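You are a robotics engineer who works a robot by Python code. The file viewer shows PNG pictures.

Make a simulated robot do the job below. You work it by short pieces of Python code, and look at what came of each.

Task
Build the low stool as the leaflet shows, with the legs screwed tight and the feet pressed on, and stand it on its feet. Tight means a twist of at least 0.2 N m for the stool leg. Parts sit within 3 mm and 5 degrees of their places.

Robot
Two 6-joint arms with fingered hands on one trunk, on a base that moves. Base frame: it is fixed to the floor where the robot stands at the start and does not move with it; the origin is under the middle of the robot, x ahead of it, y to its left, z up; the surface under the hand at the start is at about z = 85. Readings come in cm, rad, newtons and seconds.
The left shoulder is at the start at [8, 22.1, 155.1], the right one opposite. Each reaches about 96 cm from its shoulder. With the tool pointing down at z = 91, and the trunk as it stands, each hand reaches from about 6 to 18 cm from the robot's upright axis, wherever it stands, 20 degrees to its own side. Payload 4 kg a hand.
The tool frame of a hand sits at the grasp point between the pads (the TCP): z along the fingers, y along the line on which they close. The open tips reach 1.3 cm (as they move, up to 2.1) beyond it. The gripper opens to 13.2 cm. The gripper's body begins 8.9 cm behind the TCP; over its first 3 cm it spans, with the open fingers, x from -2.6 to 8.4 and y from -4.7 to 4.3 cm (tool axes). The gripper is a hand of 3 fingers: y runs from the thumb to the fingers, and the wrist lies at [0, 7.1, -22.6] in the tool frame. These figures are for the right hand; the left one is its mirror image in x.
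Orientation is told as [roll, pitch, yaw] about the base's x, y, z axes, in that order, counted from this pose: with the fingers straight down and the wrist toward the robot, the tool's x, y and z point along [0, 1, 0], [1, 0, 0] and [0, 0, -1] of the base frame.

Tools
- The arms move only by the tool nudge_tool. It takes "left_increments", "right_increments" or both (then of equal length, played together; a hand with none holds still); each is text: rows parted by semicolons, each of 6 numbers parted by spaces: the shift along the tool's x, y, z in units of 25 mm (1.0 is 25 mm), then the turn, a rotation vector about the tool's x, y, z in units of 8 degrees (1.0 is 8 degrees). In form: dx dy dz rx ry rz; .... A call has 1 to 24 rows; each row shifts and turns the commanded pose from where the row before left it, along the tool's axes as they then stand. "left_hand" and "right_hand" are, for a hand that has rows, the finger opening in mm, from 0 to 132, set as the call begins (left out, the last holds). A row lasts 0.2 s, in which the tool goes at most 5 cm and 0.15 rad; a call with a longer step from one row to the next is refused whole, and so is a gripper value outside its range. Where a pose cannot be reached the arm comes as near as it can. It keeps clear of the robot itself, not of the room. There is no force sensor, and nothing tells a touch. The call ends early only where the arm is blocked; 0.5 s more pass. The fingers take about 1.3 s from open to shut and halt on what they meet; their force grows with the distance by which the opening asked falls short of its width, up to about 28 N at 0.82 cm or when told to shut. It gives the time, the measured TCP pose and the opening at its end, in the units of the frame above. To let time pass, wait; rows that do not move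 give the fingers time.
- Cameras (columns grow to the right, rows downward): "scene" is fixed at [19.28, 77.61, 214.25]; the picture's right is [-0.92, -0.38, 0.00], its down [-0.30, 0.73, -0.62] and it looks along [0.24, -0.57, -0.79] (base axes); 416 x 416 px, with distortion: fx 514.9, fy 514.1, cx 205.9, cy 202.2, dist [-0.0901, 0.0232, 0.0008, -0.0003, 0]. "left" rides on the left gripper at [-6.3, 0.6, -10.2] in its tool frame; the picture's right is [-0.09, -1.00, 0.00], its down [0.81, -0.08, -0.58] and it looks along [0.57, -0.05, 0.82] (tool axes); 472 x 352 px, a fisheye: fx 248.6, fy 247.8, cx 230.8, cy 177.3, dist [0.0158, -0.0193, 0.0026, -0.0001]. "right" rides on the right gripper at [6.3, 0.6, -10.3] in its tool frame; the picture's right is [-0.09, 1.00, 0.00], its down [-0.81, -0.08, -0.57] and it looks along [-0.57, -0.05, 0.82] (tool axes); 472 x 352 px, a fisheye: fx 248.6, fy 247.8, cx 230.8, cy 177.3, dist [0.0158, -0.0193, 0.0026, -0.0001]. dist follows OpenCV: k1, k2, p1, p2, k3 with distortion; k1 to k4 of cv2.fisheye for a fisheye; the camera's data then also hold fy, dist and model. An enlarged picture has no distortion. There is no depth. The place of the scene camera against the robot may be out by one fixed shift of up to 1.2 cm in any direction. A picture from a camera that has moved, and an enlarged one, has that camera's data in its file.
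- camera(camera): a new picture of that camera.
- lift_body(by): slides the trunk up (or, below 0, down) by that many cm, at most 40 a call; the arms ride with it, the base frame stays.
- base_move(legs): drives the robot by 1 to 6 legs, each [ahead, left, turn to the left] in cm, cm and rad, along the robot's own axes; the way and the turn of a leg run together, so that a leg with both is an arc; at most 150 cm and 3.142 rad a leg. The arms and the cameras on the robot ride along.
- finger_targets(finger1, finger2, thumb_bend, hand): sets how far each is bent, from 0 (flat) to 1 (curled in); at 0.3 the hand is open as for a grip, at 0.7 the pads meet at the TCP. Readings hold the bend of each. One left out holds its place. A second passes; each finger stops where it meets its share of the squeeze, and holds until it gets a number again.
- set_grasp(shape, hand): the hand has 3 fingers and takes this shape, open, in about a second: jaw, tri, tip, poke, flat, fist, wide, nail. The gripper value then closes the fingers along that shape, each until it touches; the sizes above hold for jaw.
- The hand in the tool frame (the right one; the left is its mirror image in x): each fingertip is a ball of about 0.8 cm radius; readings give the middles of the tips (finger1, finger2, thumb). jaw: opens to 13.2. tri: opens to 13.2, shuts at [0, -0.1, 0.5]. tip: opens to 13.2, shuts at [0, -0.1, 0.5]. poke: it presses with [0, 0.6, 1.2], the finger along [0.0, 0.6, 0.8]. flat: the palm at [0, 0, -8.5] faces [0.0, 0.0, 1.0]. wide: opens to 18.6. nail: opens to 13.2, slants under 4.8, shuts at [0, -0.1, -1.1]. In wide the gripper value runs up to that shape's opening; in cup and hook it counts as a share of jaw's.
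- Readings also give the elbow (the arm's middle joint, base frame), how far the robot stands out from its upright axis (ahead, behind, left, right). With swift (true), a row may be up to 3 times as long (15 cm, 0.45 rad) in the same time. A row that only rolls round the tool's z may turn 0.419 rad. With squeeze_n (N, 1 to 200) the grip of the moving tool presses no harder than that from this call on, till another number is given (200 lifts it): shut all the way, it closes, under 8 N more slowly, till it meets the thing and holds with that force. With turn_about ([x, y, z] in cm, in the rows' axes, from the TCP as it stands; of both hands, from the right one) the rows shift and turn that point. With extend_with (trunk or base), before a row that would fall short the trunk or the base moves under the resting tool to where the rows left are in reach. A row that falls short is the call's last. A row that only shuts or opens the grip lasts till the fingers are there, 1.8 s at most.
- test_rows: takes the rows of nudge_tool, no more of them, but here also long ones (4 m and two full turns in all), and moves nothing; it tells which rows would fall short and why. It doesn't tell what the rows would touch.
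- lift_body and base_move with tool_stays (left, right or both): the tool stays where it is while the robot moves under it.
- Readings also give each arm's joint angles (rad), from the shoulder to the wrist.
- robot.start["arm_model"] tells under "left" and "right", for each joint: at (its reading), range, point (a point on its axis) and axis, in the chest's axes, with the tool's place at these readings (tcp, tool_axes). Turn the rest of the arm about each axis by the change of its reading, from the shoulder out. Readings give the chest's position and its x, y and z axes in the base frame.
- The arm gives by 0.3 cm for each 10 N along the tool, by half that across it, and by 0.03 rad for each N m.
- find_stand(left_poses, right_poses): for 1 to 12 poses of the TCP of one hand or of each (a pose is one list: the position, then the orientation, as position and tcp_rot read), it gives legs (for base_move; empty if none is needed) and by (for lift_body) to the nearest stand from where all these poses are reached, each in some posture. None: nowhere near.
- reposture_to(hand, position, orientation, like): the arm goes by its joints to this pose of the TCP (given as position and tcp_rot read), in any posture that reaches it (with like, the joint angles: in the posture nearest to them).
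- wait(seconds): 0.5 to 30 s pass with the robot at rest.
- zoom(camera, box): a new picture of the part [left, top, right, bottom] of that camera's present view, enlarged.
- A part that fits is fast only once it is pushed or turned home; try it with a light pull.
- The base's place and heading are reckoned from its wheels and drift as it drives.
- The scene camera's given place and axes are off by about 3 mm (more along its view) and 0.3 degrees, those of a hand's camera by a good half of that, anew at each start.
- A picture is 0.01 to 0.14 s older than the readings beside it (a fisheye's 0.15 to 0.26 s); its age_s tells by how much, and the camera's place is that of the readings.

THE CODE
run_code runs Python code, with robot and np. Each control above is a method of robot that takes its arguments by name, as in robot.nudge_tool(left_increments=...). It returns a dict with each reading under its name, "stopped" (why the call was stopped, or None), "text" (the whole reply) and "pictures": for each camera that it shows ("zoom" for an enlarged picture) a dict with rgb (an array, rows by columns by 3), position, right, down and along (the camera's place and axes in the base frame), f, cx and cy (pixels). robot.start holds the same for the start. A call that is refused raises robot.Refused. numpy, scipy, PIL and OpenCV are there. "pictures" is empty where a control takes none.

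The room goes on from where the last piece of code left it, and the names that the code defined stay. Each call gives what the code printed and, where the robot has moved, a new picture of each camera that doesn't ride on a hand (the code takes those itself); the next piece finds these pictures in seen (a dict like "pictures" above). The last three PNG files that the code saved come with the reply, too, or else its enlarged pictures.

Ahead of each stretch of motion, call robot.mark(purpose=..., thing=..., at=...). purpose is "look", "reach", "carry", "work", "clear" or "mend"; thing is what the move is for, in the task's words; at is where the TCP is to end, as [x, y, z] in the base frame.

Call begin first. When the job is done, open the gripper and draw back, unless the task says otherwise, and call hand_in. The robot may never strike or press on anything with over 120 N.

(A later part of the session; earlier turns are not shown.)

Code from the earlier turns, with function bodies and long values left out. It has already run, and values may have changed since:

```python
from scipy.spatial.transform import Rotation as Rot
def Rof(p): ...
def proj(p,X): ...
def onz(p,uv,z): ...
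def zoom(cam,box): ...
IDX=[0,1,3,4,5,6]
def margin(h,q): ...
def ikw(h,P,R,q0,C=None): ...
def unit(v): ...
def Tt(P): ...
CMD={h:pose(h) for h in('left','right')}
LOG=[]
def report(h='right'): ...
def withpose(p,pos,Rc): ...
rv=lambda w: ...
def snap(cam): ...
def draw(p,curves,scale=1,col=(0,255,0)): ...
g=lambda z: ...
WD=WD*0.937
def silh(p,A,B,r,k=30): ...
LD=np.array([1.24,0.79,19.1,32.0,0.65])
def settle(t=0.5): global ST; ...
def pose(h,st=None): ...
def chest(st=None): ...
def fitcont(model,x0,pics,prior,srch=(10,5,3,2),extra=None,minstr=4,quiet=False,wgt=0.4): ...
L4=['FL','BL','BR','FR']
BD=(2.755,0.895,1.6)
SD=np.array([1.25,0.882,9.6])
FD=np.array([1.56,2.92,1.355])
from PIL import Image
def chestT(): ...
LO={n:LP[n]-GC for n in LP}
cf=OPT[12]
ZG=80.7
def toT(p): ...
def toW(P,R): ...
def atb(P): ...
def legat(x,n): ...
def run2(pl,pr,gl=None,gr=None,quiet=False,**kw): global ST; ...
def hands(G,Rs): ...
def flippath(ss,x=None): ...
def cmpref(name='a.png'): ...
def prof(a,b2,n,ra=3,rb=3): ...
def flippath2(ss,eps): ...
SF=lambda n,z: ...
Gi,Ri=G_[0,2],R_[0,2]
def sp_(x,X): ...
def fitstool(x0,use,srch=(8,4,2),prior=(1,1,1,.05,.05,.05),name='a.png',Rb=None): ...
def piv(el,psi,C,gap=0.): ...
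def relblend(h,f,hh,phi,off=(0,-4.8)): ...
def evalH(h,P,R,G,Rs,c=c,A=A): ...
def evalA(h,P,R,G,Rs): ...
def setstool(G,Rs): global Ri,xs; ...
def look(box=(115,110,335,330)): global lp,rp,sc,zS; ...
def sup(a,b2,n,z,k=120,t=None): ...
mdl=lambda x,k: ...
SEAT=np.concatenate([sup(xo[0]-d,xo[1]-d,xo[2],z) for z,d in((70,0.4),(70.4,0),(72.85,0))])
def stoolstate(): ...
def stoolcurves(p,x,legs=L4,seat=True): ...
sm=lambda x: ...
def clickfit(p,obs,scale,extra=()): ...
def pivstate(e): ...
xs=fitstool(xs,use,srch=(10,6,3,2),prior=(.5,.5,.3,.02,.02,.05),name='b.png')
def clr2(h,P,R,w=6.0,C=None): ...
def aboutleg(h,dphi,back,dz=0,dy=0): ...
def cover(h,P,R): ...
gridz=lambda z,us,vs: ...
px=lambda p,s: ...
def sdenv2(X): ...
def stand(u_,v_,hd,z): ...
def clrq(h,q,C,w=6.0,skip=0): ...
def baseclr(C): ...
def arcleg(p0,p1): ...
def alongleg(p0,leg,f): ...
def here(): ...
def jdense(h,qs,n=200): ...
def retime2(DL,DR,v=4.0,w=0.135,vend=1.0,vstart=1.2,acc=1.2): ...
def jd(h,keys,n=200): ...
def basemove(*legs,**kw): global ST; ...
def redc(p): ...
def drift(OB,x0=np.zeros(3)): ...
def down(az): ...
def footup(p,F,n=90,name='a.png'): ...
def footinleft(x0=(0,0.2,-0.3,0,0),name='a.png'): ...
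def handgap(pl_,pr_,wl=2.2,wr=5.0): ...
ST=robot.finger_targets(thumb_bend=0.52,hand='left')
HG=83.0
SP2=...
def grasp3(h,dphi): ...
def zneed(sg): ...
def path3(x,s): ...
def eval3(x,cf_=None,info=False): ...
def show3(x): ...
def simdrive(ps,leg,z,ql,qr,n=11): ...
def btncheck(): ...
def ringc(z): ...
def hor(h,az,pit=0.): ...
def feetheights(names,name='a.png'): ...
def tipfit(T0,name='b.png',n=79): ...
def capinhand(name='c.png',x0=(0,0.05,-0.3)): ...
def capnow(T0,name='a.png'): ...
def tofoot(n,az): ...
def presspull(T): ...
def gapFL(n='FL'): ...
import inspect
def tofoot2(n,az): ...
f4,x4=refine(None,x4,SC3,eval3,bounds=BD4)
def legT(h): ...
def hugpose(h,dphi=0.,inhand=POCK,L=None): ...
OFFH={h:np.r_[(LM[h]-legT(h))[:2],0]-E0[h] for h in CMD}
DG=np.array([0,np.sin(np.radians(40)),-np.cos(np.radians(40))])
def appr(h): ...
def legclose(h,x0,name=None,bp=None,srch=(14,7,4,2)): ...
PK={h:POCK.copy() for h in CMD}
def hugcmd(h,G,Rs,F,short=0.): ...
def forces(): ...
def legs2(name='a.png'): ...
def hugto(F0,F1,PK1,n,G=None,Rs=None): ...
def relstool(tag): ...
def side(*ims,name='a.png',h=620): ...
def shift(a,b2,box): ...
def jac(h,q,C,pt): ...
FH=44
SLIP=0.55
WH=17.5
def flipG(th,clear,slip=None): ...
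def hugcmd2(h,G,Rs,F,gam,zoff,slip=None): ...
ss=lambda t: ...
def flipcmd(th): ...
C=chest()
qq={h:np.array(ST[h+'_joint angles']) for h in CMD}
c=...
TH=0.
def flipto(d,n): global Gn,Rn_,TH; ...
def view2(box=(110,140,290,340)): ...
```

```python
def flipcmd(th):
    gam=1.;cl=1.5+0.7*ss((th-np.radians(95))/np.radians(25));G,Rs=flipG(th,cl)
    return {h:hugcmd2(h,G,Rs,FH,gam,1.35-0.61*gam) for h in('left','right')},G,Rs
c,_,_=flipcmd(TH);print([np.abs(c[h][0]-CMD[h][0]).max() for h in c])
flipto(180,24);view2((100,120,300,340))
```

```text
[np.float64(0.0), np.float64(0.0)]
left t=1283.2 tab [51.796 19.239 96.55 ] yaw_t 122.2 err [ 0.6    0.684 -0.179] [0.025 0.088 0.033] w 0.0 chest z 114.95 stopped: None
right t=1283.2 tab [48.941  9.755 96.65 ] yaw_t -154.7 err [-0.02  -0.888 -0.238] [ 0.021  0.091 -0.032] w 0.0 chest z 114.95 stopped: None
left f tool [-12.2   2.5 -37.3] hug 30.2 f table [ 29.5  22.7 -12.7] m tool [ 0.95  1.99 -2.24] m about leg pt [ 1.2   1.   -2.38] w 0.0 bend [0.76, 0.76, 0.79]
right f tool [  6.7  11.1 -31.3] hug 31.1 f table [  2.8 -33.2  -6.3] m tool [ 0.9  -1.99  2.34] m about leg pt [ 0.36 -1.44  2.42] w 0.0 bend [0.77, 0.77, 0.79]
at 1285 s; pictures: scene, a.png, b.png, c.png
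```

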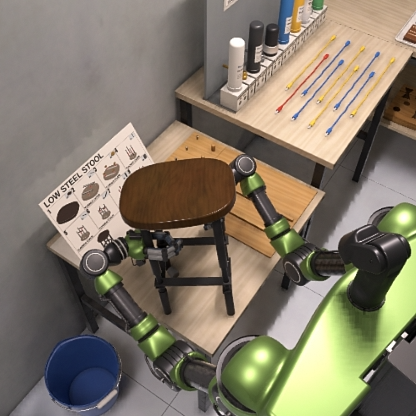

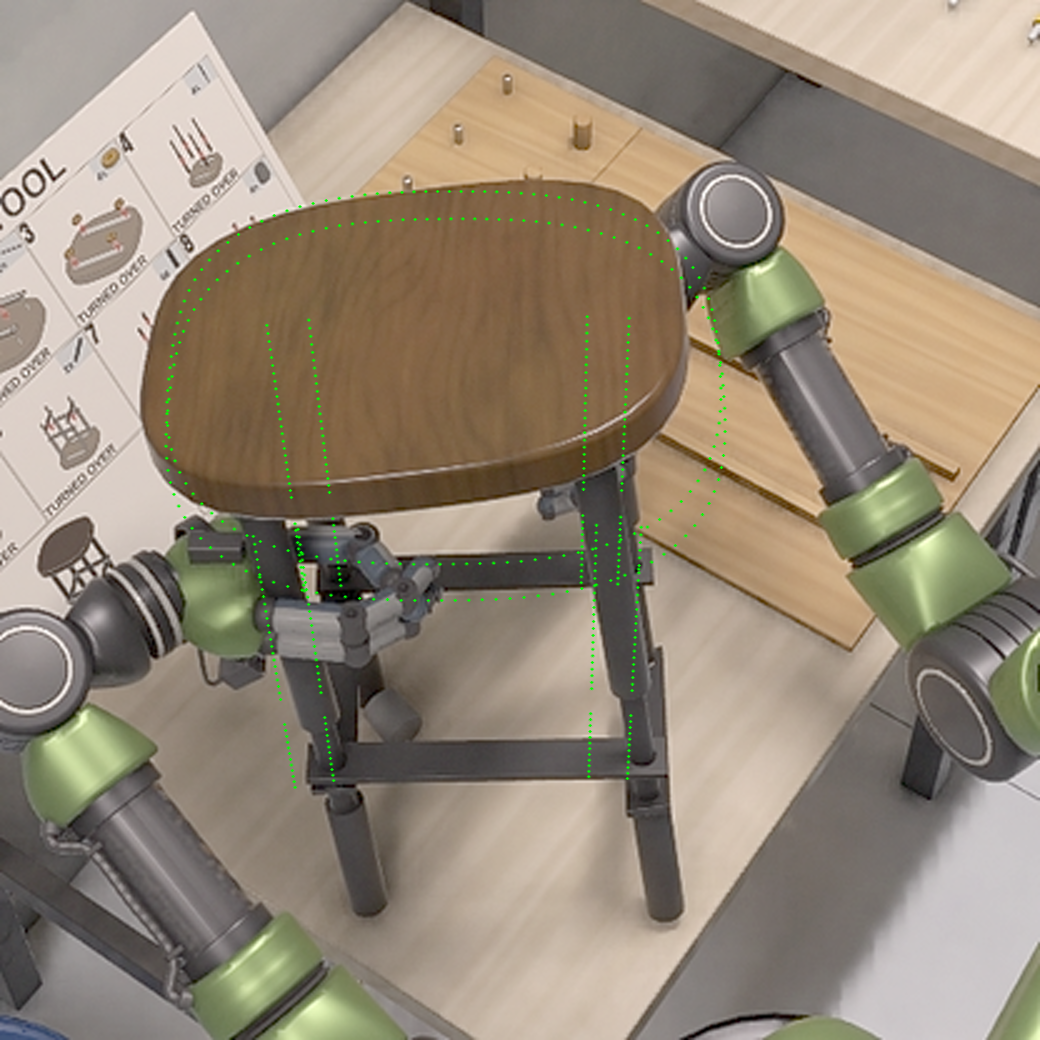

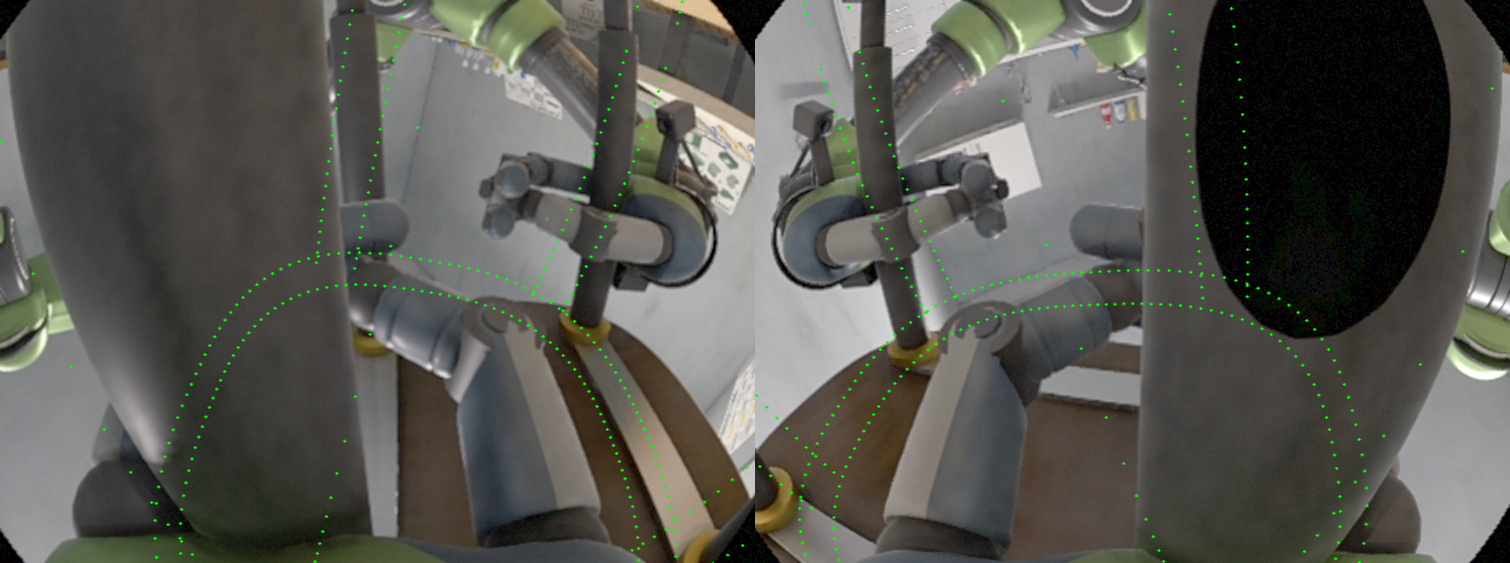

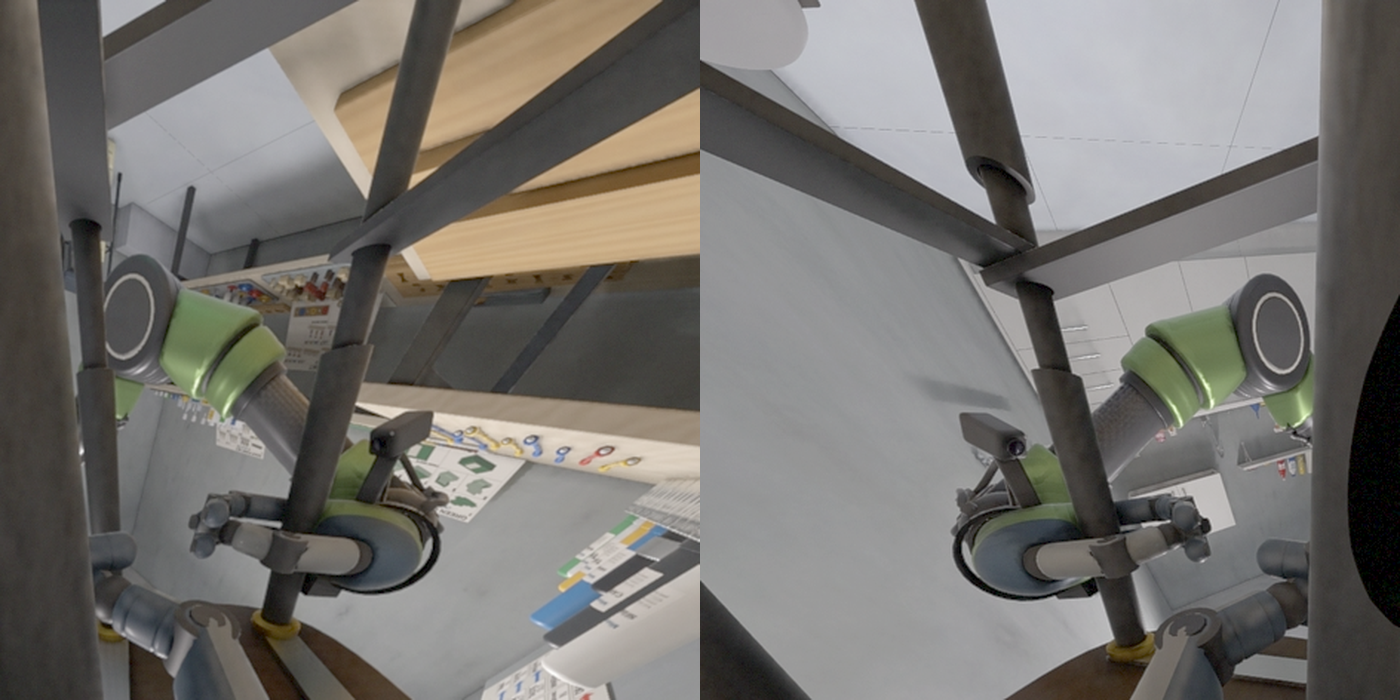

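```python
print(ST['text'])
sc=snap('scene')
z1=zoom('scene',(135,235,255,355));z2=zoom('scene',(30,230,216,416));z3=zoom('scene',(180,180,416,416))
Image.fromarray(g(z1)).resize((1000,1000),Image.LANCZOS).save('a.png');side(g(z2),g(z3),name='b.png',h=800)
```

```text
clock: 1283.2
left_position: [56.04, 4.99, 96.55]
left_tcp_rot: [1.591, -0.075, 1.891]
left_width: 0.0
left_shape: jaw
left_bend: [0.76, 0.76, 0.79]
left_fingertips: [[-1.15, -0.4, -0.08], [1.21, -0.39, -0.21], [-0.04, 1.36, -0.77]]
left_joint angles: [0.033, 0.553, 0.0, 1.485, 1.592, -1.681, -2.609]
left_elbow: [45.49, 33.16, 85.23]
right_position: [50.99, -3.53, 96.65]
right_tcp_rot: [-1.587, -0.08, -2.942]
right_width: 0.0
right_shape: jaw
right_bend: [0.77, 0.77, 0.79]
right_fingertips: [[1.26, -0.54, -0.18], [-1.23, -0.45, -0.24], [0.03, 1.33, -0.69]]
right_joint angles: [0.133, 0.504, 0.0, 1.576, 1.592, -1.691, -2.569]
right_elbow: [22.27, -8.7, 84.06]
trunk travel left (down, up): [-40.2, 43.8]
robot x, y, heading: [7.87, 27.07, -0.479]
stands out: [69.2, 29.0, 29.5, 33.4]
chest position: [8.26, 26.64, 114.95]
chest axes: [[0.8872, -0.4614, -0.0058], [0.4614, 0.8872, 0.0001], [0.0051, -0.0028, 1.0]]
at 1285 s; pictures: a.png, b.png
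```

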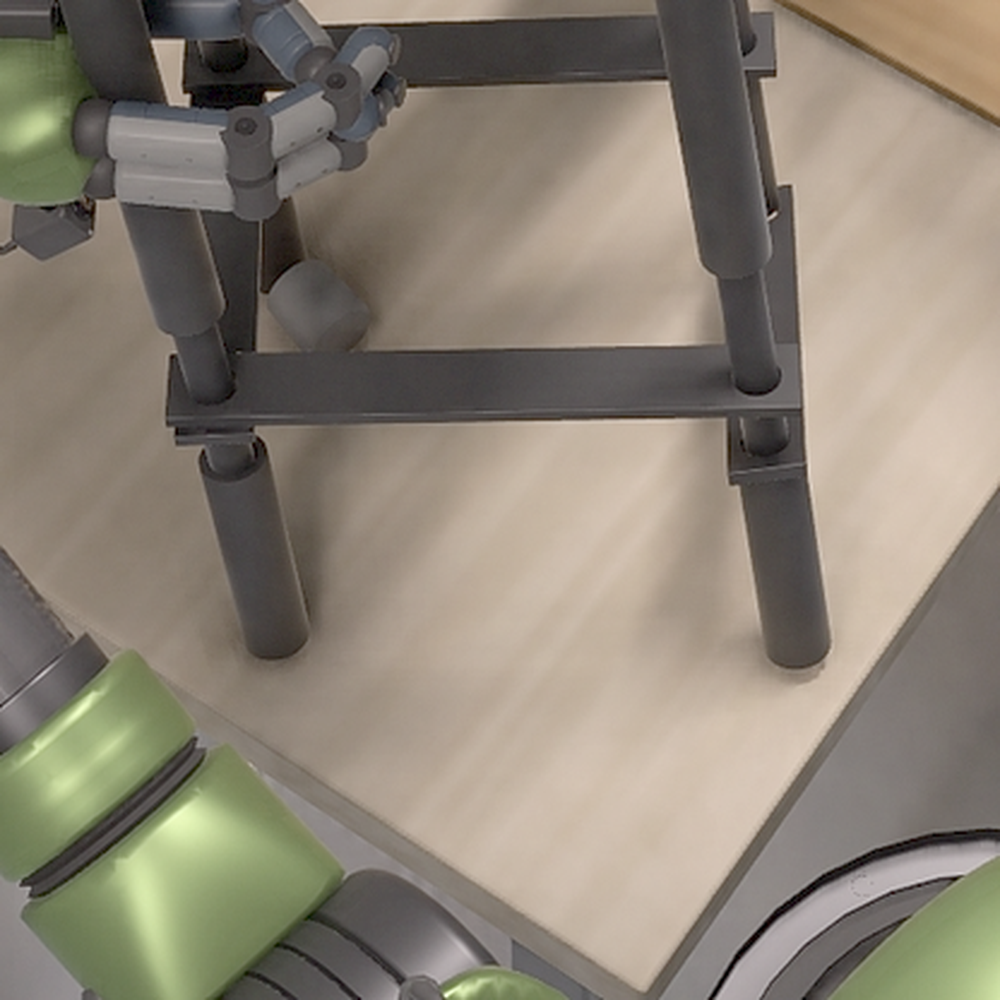

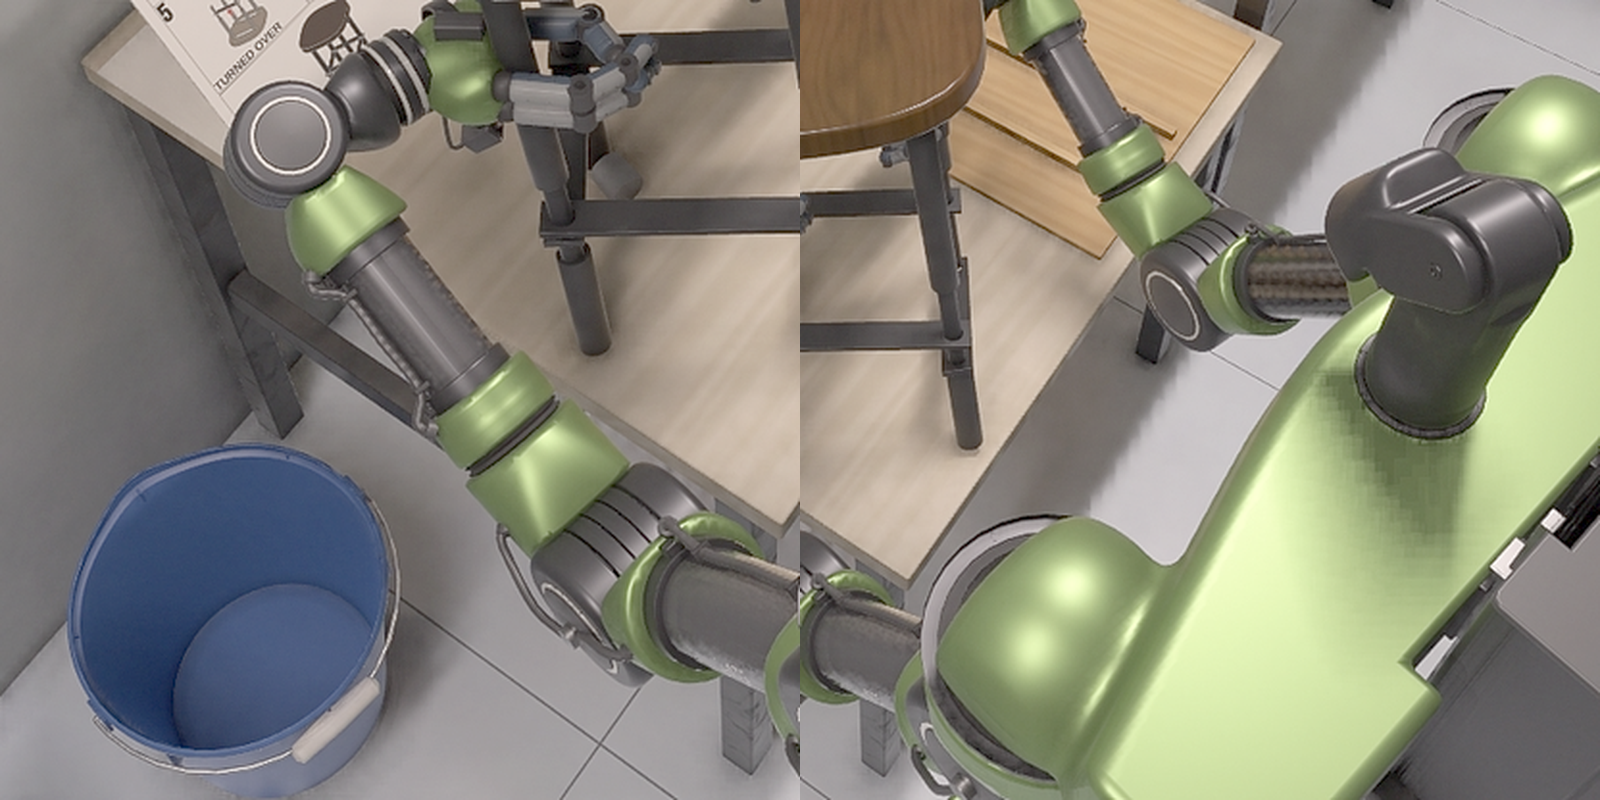

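```python
sc=snap('scene');zS=withpose(zoom('scene',(100,120,300,340)),sc['position'],Rof(sc));lp=snap('left');rp=snap('right')
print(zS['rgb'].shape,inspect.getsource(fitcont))
Cc=Gn+Rn_[:,2]*(HG+SLIP-ZG);dgv=Rn_@np.r_[unit(LO['BL']-LO['FR']),0];print(Cc,dgv)
ims=[]
for lag in(10,16):
    Q=rv(dgv*np.radians(lag));setstool(Cc+Q@(Gn-Cc)+[0,0,0.8],Q@Rn_);ims.append(draw(dict(zS,rgb=g(zS)),stoolcurves(zS,xs),2.0))
Image.fromarray(np.hstack(ims)).save('a.png')
side(g(zoom('left',(130,0,472,200))),name='b.png',h=750);side(g(zoom('right',(0,0,342,200))),name='c.png',h=750)
```

```text
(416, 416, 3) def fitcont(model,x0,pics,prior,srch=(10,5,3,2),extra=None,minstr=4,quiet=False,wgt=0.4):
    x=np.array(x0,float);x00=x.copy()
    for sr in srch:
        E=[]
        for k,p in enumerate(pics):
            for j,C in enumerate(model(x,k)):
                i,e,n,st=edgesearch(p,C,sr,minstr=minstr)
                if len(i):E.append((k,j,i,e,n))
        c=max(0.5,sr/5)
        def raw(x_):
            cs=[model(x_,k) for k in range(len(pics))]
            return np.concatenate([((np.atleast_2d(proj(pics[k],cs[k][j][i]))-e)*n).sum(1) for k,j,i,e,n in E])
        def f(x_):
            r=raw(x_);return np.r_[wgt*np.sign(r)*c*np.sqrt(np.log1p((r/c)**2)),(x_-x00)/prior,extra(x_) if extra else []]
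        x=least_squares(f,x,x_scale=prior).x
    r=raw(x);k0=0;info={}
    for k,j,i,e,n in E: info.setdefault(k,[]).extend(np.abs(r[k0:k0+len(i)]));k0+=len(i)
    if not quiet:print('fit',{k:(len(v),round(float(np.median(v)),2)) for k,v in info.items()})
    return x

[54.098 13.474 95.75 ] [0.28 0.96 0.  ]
at 1285 s; pictures: a.png, b.png, c.png
```

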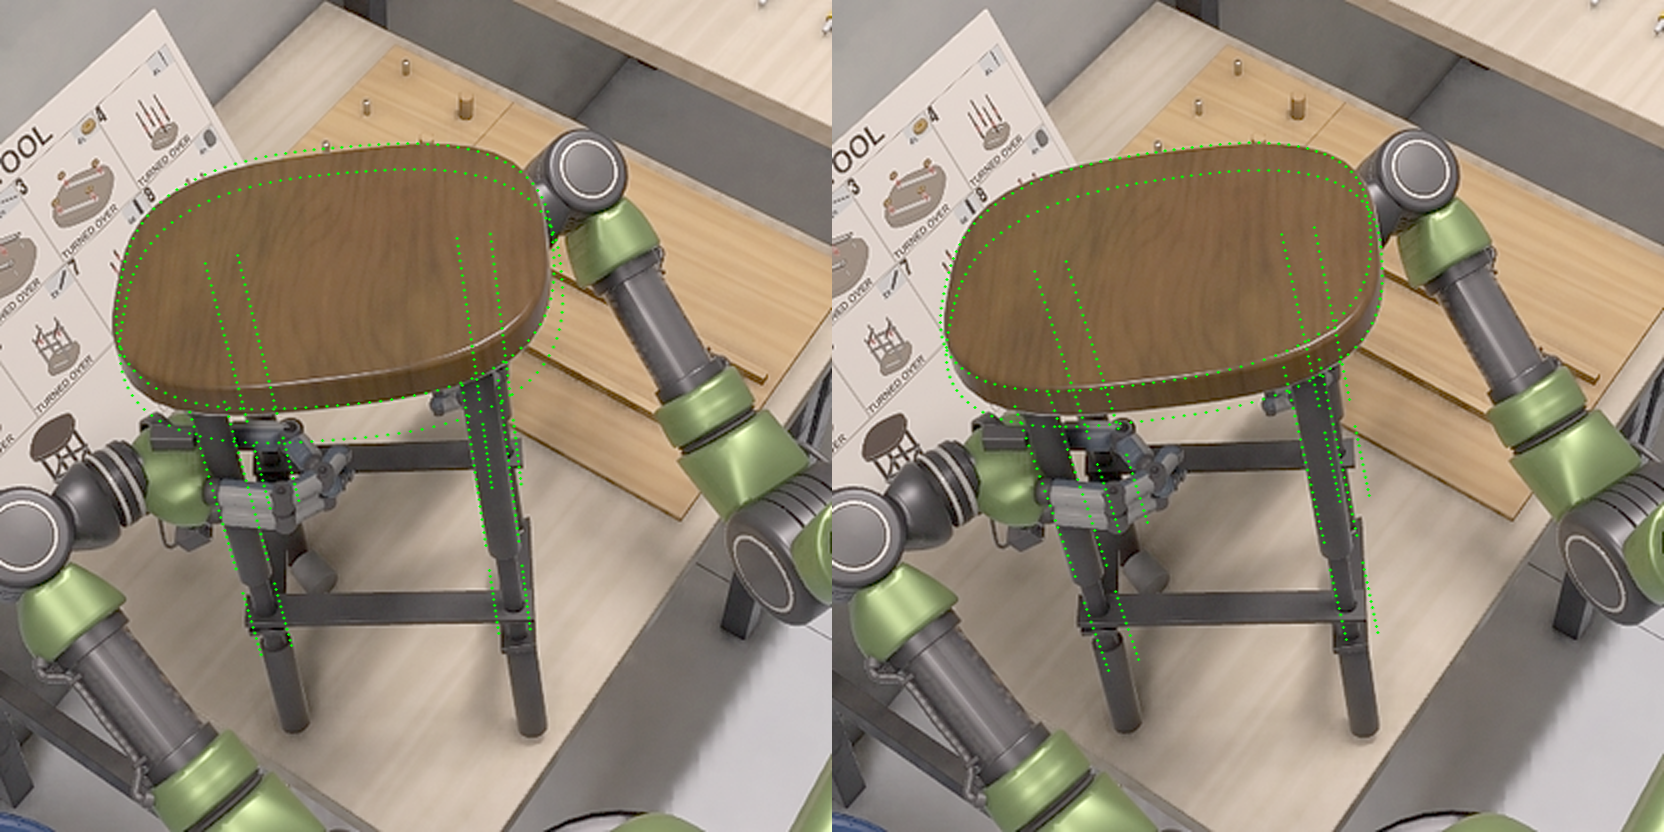

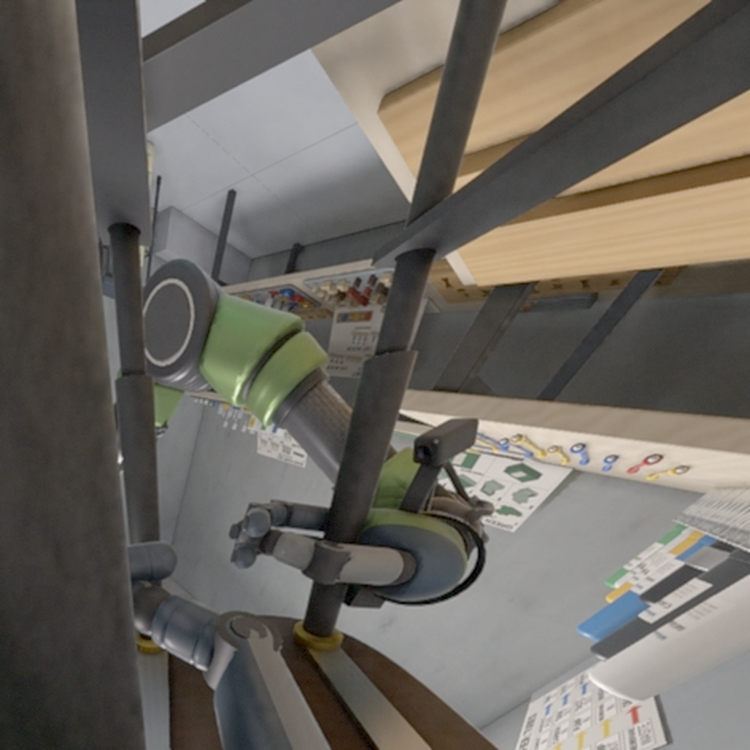

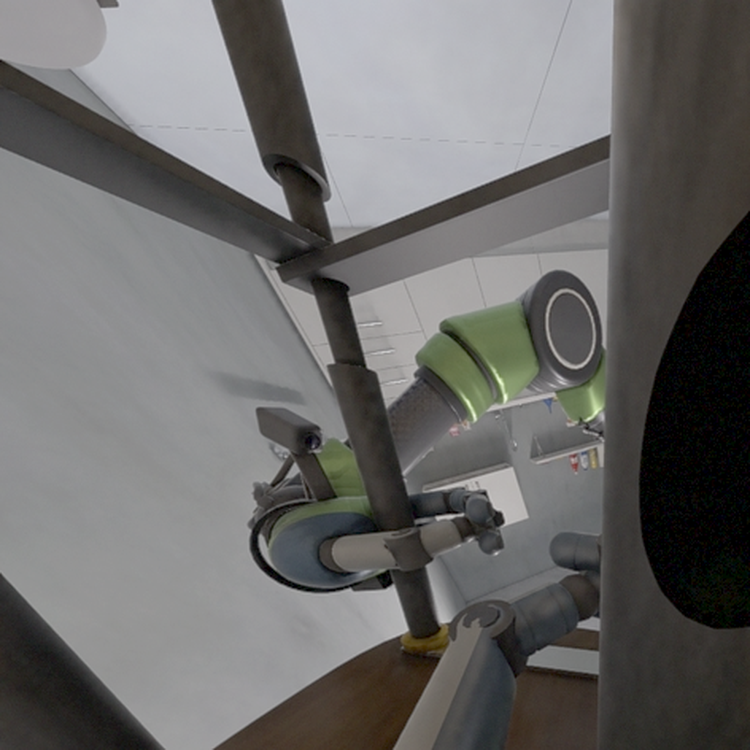

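```python
zl=withpose(zoom('left',(200,0,472,260)),lp['position'],Rof(lp));zr=withpose(zoom('right',(0,0,272,260)),rp['position'],Rof(rp))
Q=rv(dgv*np.radians(13));setstool(Cc+Q@(Gn-Cc)+[0,0,1.6],Q@Rn_)
def ring(n,z,r,k=24): a=np.linspace(0,2*np.pi,k,endpoint=False);return np.c_[LO[n][0]+r*np.cos(a),LO[n][1]+r*np.sin(a),np.full(k,z-ZG)]
def curves2(p,x):
    cs=stoolcurves(p,x)
    for n in L4: cs+=[sp_(x,ring(n,93.4,1.24)),sp_(x,ring(n,73.9,2.0))]
    return cs
def show(x,name='a.png'):
    Image.fromarray(draw(dict(zS,rgb=g(zS)),curves2(zS,x),2.5)).save(name)
    side(draw(dict(zl,rgb=g(zl)),curves2(zl,x),2.0),draw(dict(zr,rgb=g(zr)),curves2(zr,x),2.0),name='b.png',h=800)
def model(x,k):
    S=lambda n,z:sp_(x,SF(n,z))[0]
    if k==0:
        cs=silh(zS,S('BR',80),S('BR',92.5),1.24,30)+silh(zS,S('BL',87),S('BL',92.5),1.24,14)
        X=sp_(x,SEAT[:120]);return cs+[X[keep]]
    if k==1: return silh(zl,S('FR',75),S('FR',79),1.24,12)+silh(zl,S('FR',84),S('FR',92),1.24,24)+silh(zl,S('BR',85),S('BR',92),1.24,16)[:2]
    return silh(zr,S('BL',75),S('BL',79),1.24,12)+silh(zr,S('BL',84),S('BL',92),1.24,24)
uv=proj(zS,sp_(xs,SEAT[:120]));keep=np.where(uv[:,1]<140)[0];print(SEAT[0],SEAT[120],SEAT[240],len(keep))
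x_=fitcont(model,xs,[zS,zl,zr],np.array([1,1,1,.05,.05,.05]),srch=(12,8,4,2),minstr=3);xs=x_;print(xs);stoolstate();show(xs)
```

```text
[ 13.189   0.    -10.7  ] [ 13.589   0.    -10.3  ] [13.589  0.    -7.85 ] 67
fit {0: (145, 0.35), 1: (102, 0.29), 2: (68, 0.31)}
[55.273 12.692 98.772  0.052  0.028  0.001]
G [55.273 12.692 98.772] elev -74.4 az 155.0 lowest [ 71.939   8.43  102.214] g in stool [-0.232  0.135  0.963]
left   leg in tool at x=0 [ 0.     1.271 -8.092] dir [-0.98   0.153  0.125] height 83.6
right   leg in tool at x=0 [ 0.     1.328 -8.729] dir [0.977 0.094 0.191] height 82.4
at 1285 s; pictures: a.png, b.png
```

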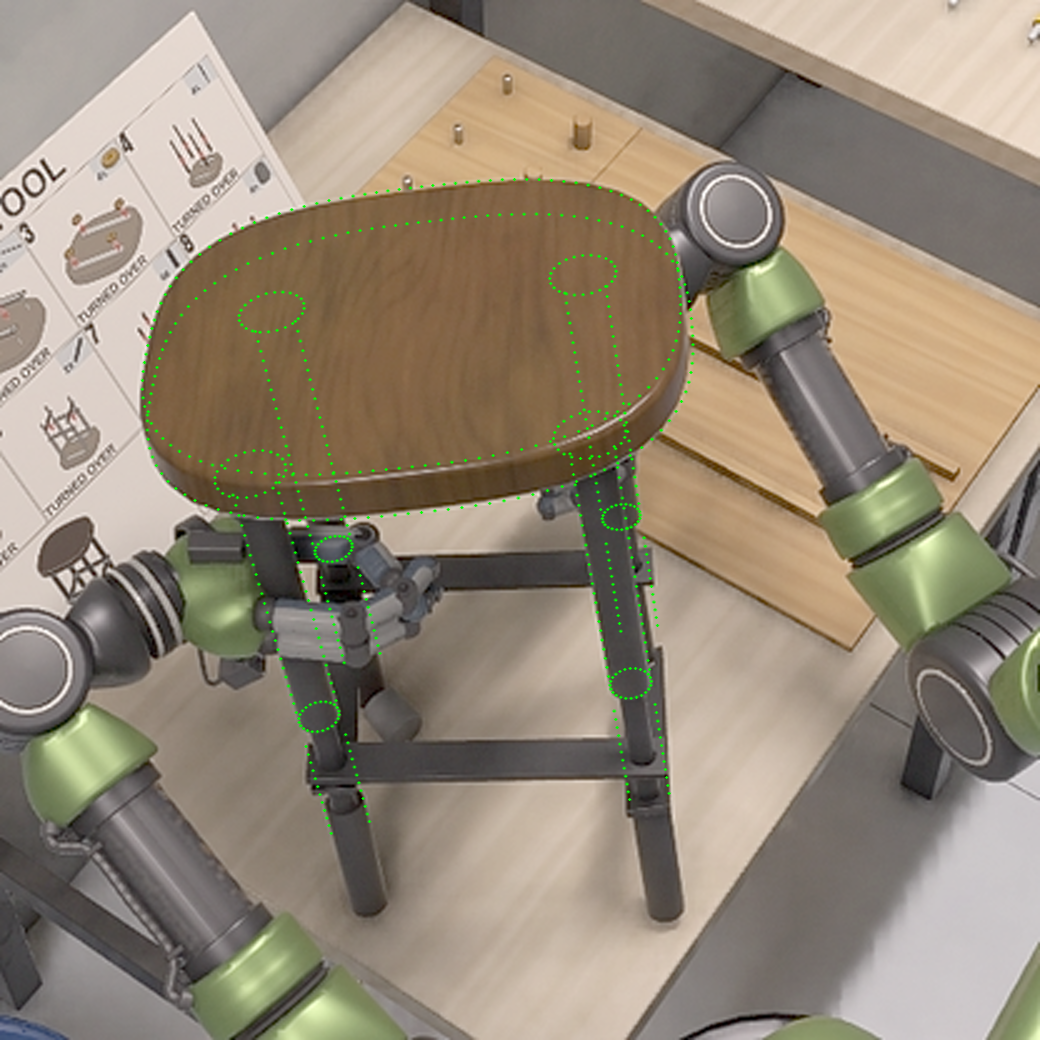

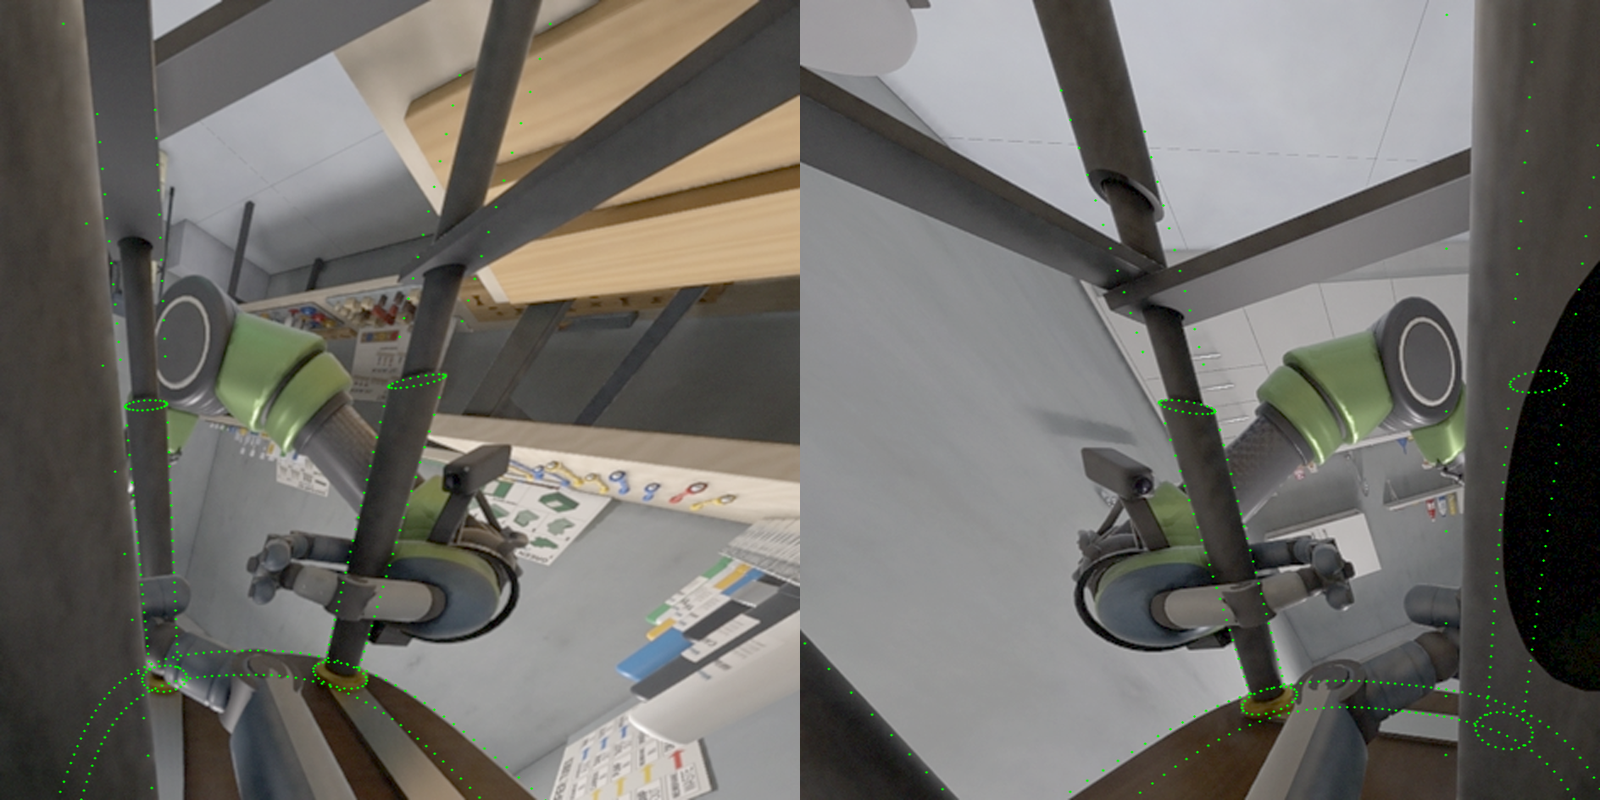

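```python
print('LD',LD,'SD',SD,'FD',FD,'BD',BD,'WD',WD)
for n in L4:
    a=Tt(sp_(xs,SF(n,93.4))[0]);t=Tt(sp_(xs,SF(n,106.5))[0]);d=unit(t-a);print(n,'shoulder',a.round(1),'tip(106.5)',t.round(2),'axis meets table at',(t+d*(70-t[2])/d[2]).round(1),round((70-t[2])/d[2],2))
zz=withpose(zoom('scene',(135,235,255,355)),sc['position'],Rof(sc));k=416/1000
print('foot on table',Tt(onz(zz,(318*k,308*k),71.5)),'BL sleeve bottom',Tt(onz(zz,(278*k,635*k),70.3)),'BR',Tt(onz(zz,(797*k,645*k),70.3)),'FL',Tt(onz(zz,(283*k,270*k),70.3)))
for i,(h,c,st) in enumerate(LOG):
    if h=='right' and (880<st['clock']<1045 or 1160<st['clock']<1240):
        z=st['right_position'][2]
        if 104<z<111: print(i,st['clock'],'cmd %.2f meas %.2f err %.2f'%(c[0][2],z,z-c[0][2]),'w',st['right_width'])
```

```text
LD [ 1.24  0.79 19.1  32.    0.65] SD [1.25  0.882 9.6  ] FD [1.56  2.92  1.355] BD (2.755, 0.895, 1.6) WD [0.474 1.388 1.874 0.191]
FL shoulder [63.9 13.7 83.5] tip(106.5) [60.71 15.19 70.91] axis meets table at [60.5 15.3 70. ] 0.95
BL shoulder [55.6 25.7 87. ] tip(106.5) [52.39 27.23 74.43] axis meets table at [51.3 27.8 70. ] 4.6
BR shoulder [40.5 14.5 89.5] tip(106.5) [37.3  16.01 76.92] axis meets table at [35.5 16.8 70. ] 7.18
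FR shoulder [48.8  2.5 86. ] tip(106.5) [45.61  4.03 73.41] axis meets table at [44.8  4.4 70. ] 3.54
foot on table [57.779 16.398 71.5  ] BL sleeve bottom [51.274 27.865 70.3  ] BR [35.182 17.483 70.3  ] FL [60.388 15.256 70.3  ]
247 893.5 cmd 109.39 meas 109.18 err -0.21 w 4.24
253 913.4 cmd 109.26 meas 109.29 err 0.03 w 4.21
260 935.8 cmd 108.97 meas 108.80 err -0.17 w 4.24
265 949.9 cmd 109.67 meas 109.49 err -0.18 w 2.16
266 952.0 cmd 108.47 meas 108.33 err -0.14 w 2.19
267 954.2 cmd 107.57 meas 107.41 err -0.16 w 2.28
268 955.9 cmd 106.67 meas 106.72 err 0.05 w 2.25
269 957.3 cmd 105.62 meas 106.50 err 0.88 w 2.36
270 958.6 cmd 106.72 meas 106.61 err -0.11 w 2.36
271 959.8 cmd 107.17 meas 106.69 err -0.48 w 2.26
272 960.7 cmd 106.87 meas 106.67 err -0.20 w 2.23
273 963.2 cmd 110.83 meas 110.65 err -0.18 w 4.56
278 978.5 cmd 109.21 meas 109.11 err -0.10 w 2.33
279 980.8 cmd 107.90 meas 107.74 err -0.16 w 2.33
280 983.9 cmd 105.32 meas 106.27 err 0.95 w 2.43
281 985.4 cmd 106.93 meas 106.45 err -0.48 w 2.38
282 986.3 cmd 106.63 meas 106.44 err -0.19 w 2.32
283 989.1 cmd 110.09 meas 110.15 err 0.06 w 4.3
287 1004.1 cmd 109.24 meas 109.14 err -0.10 w 2.29
288 1006.0 cmd 108.02 meas 108.03 err 0.01 w 2.29
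289 1008.9 cmd 105.30 meas 106.28 err 0.98 w 2.37
290 1010.5 cmd 106.81 meas 106.54 err -0.27 w 2.33
291 1011.3 cmd 107.06 meas 106.56 err -0.50 w 2.29
292 1012.2 cmd 106.76 meas 106.56 err -0.20 w 2.31
297 1028.2 cmd 109.31 meas 109.01 err -0.30 w 2.12
298 1030.1 cmd 108.24 meas 108.22 err -0.02 w 2.12
299 1032.9 cmd 105.42 meas 106.29 err 0.87 w 2.22
300 1034.5 cmd 106.98 meas 106.49 err -0.49 w 2.12
324 1193.0 cmd 109.56 meas 109.58 err 0.02 w 2.27
325 1194.9 cmd 107.91 meas 108.01 err 0.10 w 2.27
326 1197.8 cmd 105.70 meas 106.46 err 0.76 w 2.33
327 1199.0 cmd 105.25 meas 106.42 err 1.17 w 2.36
328 1200.2 cmd 107.14 meas 106.68 err -0.46 w 2.19
329 1204.3 cmd 106.60 meas 106.54 err -0.06 w 4.54
330 1207.6 cmd 105.26 meas 106.21 err 0.95 w 2.15
331 1208.6 cmd 106.86 meas 106.62 err -0.24 w 2.15
332 1209.2 cmd 107.08 meas 106.67 err -0.41 w 2.1
333 1214.2 cmd 106.60 meas 106.63 err 0.03 w 4.69
334 1217.8 cmd 105.37 meas 106.27 err 0.90 w 2.37
335 1219.5 cmd 107.05 meas 107.03 err -0.02 w 2.18
336 1220.8 cmd 106.55 meas 106.70 err 0.15 w 2.19
337 1221.4 cmd 106.20 meas 106.40 err 0.20 w 2.19
338 1222.2 cmd 105.80 meas 106.25 err 0.45 w 2.2
339 1223.2 cmd 105.00 meas 106.24 err 1.24 w 2.28
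340 1224.3 cmd 106.60 meas 106.44 err -0.16 w 2.2
341 1225.0 cmd 106.72 meas 106.47 err -0.25 w 2.19
342 1226.1 cmd 106.40 meas 106.46 err 0.06 w 2.18
344 1231.6 cmd 106.60 meas 106.52 err -0.08 w 4.65
345 1232.8 cmd 106.60 meas 106.53 err -0.07 w 3.21
346 1235.3 cmd 105.21 meas 106.18 err 0.97 w 2.36
347 1236.8 cmd 106.72 meas 106.34 err -0.38 w 2.3
348 1237.9 cmd 106.42 meas 106.33 err -0.09 w 2.27
at 1285 s; pictures: 3967_zoom.png
```

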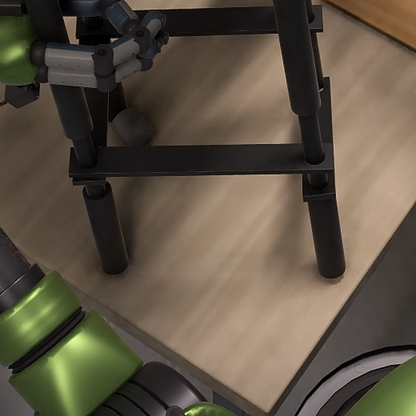

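```python
ZT=106.3
Rs0=rv(xs[3:6])@Ri;Gs0=xs[:3].copy();d0=Rs0[:,2];tau0=np.arccos(-d0[2]);ax0=unit(np.cross(d0,[0,0,-1.]));print(np.degrees(tau0),ax0)
def meet(G,Rs,n):
    t=G+Rs@SF(n,ZT);e=(70-t[2])/Rs[2,2];return t+e*Rs[:,2],e
B0,_=meet(Gs0,Rs0,'BR');e0=meet(Gs0,Rs0,'FL')[1]
def upr(s):
    Rs=rv(ax0*tau0*s)@Rs0;e=np.interp(s,[0,0.3,0.6,1],[e0,e0+0.1,e0-0.1,0.4]);B=B0+np.array([1.0,-0.3,0])*2.0*ss((s-0.5)/0.5)
    G=np.zeros(3);G[2]=70-e*Rs[2,2]-(Rs@SF('FL',ZT))[2];G[:2]+=(B-meet(G,Rs,'BR')[0])[:2];return G,Rs
C0={h:toT(CMD[h]) for h in CMD};Lp={h:toT(pose(h))[0]+toT(pose(h))[1]@PK[h] for h in CMD};axh=unit(Lp['left']-Lp['right']);print(Lp,axh)
def uprcmd(s,back):
    G,Rs=upr(s);Q=Rs@Rs0.T;out={}
    for h in C0:
        P_,R_=C0[h];Qb=rv(axh*back);pc=P_+R_@PK[h];P_=pc+Qb@(P_-pc);R_=Qb@R_
        out[h]=toW(G+Q@(P_-Gs0),Q@R_)
    return out
for s,bk in((0,0),(0,8),(0,16),(0.3,17),(0.6,16),(1,15.4)):
    c=uprcmd(s,np.radians(bk));G,Rs=upr(s)
    print(s,bk,[(n,meet(G,Rs,n)[0][:2].round(1),round(meet(G,Rs,n)[1],1)) for n in L4])
    for h in c:
        q=ikw(h,*c[h],np.array(ST[h+'_joint angles']))[0];print('    ',h,Tt(c[h][0]).round(1),'x axis',toT(c[h])[1][:,0].round(2),q[IDX].round(2),round(margin(h,q),2),clrq(h,q,chestT(),w=0)[1])
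```

```text
15.557436171899493 [-0.423 -0.906 -0.   ]
{'left': array([58.   , 24.582, 96.477]), 'right': array([51.382,  1.895, 96.61 ])} [ 0.28   0.96  -0.006]
0 0 [('FL', array([60.5, 15.3]), np.float64(1.1)), ('BL', array([51.3, 27.8]), np.float64(4.8)), ('BR', array([35.5, 16.8]), np.float64(7.4)), ('FR', array([44.8,  4.4]), np.float64(3.7))]
     left [51.2 18.6 96.7] x axis [-0.03 -0.03  1.  ] [ 0.01  0.58  1.47  1.59 -1.69 -2.69] 0.31 9.3
     right [49.  10.6 96.9] x axis [ 0.01 -0.04 -1.  ] [ 0.11  0.53  1.56  1.6  -1.69 -2.65] 0.31 6.2
0 8 [('FL', array([60.5, 15.3]), np.float64(1.1)), ('BL', array([51.3, 27.8]), np.float64(4.8)), ('BR', array([35.5, 16.8]), np.float64(7.4)), ('FR', array([44.8,  4.4]), np.float64(3.7))]
     left [51.2 18.6 97.4] x axis [ 0.1  -0.07  0.99] [ 0.01  0.57  1.46  1.6  -1.69 -2.57] 0.32 9.2
     right [49.  10.6 97.6] x axis [-0.12 -0.   -0.99] [ 0.11  0.52  1.55  1.61 -1.69 -2.53] 0.31 6.2
0 16 [('FL', array([60.5, 15.3]), np.float64(1.1)), ('BL', array([51.3, 27.8]), np.float64(4.8)), ('BR', array([35.5, 16.8]), np.float64(7.4)), ('FR', array([44.8,  4.4]), np.float64(3.7))]
     left [51.3 18.5 98. ] x axis [ 0.23 -0.11  0.97] [ 0.01  0.56  1.45  1.6  -1.69 -2.45] 0.32 9.1
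     right [49.1 10.6 98.2] x axis [-0.25  0.04 -0.97] [ 0.11  0.51  1.54  1.61 -1.69 -2.41] 0.31 6.2
0.3 17 [('FL', array([60.1, 15.5]), np.float64(1.2)), ('BL', array([51.1, 27.8]), np.float64(3.8)), ('BR', array([35.5, 16.8]), np.float64(5.6)), ('FR', array([44.5,  4.5]), np.float64(3.0))]
     left [48.9 19.7 97.3] x axis [ 0.18 -0.08  0.98] [ 0.02  0.49  1.55  1.62 -1.69 -2.47] 0.31 8.5
     right [46.6 11.8 97.6] x axis [-0.2   0.01 -0.98] [ 0.11  0.45  1.65  1.6  -1.69 -2.42] 0.31 6.5
0.6 16 [('FL', array([60. , 15.5]), np.float64(1.0)), ('BL', array([51.2, 27.8]), np.float64(2.5)), ('BR', array([35.8, 16.8]), np.float64(3.5)), ('FR', array([44.6,  4.5]), np.float64(2.1))]
     left [46.8 20.7 96. ] x axis [ 0.09 -0.04  1.  ] [ 0.03  0.43  1.63  1.63 -1.7  -2.55] 0.31 8.2
     right [44.6 12.8 96.4] x axis [-0.11 -0.03 -0.99] [ 0.1   0.4   1.74  1.58 -1.69 -2.49] 0.31 7.1
1 15.4 [('FL', array([61.7, 15.1]), np.float64(0.4)), ('BL', array([53. , 27.3]), np.float64(0.4)), ('BR', array([37.5, 16.2]), np.float64(0.4)), ('FR', array([46.3,  4. ]), np.float64(0.4))]
     left [46.  21.3 93.6] x axis [-0.02  0.01  1.  ] [ 0.04  0.4   1.64  1.64 -1.7  -2.69] 0.3 8.2
     right [43.7 13.4 94.1] x axis [ 0.   -0.08 -1.  ] [ 0.09  0.36  1.77  1.56 -1.69 -2.61] 0.31 7.4
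at 1285 s; pictures: none, as the robot has not moved
```

```python
SU=(0.,0.)
def uprto(s1,b1,n,quiet=False):
    global SU
    cs=[uprcmd(SU[0]+(s1-SU[0])*t,np.radians(SU[1]+(b1-SU[1])*t)) for t in prof(0,1,n,2,2)]
    run2([c['left'] for c in cs],[c['right'] for c in cs],quiet=True);SU=(s1,b1);settle();report('left');report('right')
    setstool(*upr(s1))
def view3(box=(100,120,300,340),box2=(135,235,255,355)):
    global sc,zS,lp,rp,zl,zr
    sc=snap('scene');zS=withpose(zoom('scene',box),sc['position'],Rof(sc));lp=snap('left');rp=snap('right')
    zl=withpose(zoom('left',(200,0,472,260)),lp['position'],Rof(lp));zr=withpose(zoom('right',(0,0,272,260)),rp['position'],Rof(rp))
    side(draw(dict(zS,rgb=g(zS)),curves2(zS,xs),2.0),g(zoom('scene',box2)),name='a.png',h=800)
    side(draw(dict(zl,rgb=g(zl)),curves2(zl,xs),2.0),draw(dict(zr,rgb=g(zr)),curves2(zr,xs),2.0),name='b.png',h=700)
robot.mark(purpose='mend',thing='stool (set it upright on its legs)',at=atb(uprcmd(1,np.radians(15.4))['right'][0]))
uprto(0.04,15,8);view3()
```

```text
left t=1288.0 tab [51.476 19.325 97.4  ] yaw_t 120.9 err [ 0.556  0.623 -0.457] [-0.012  0.042  0.034] w 0.0 chest z 114.83 stopped: None
right t=1288.0 tab [48.672  9.802 97.68 ] yaw_t -153.4 err [-0.032 -0.982 -0.368] [ 0.036  0.023 -0.031] w 0.0 chest z 114.83 stopped: None
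at 1292 s; pictures: scene, a.png, b.png
```

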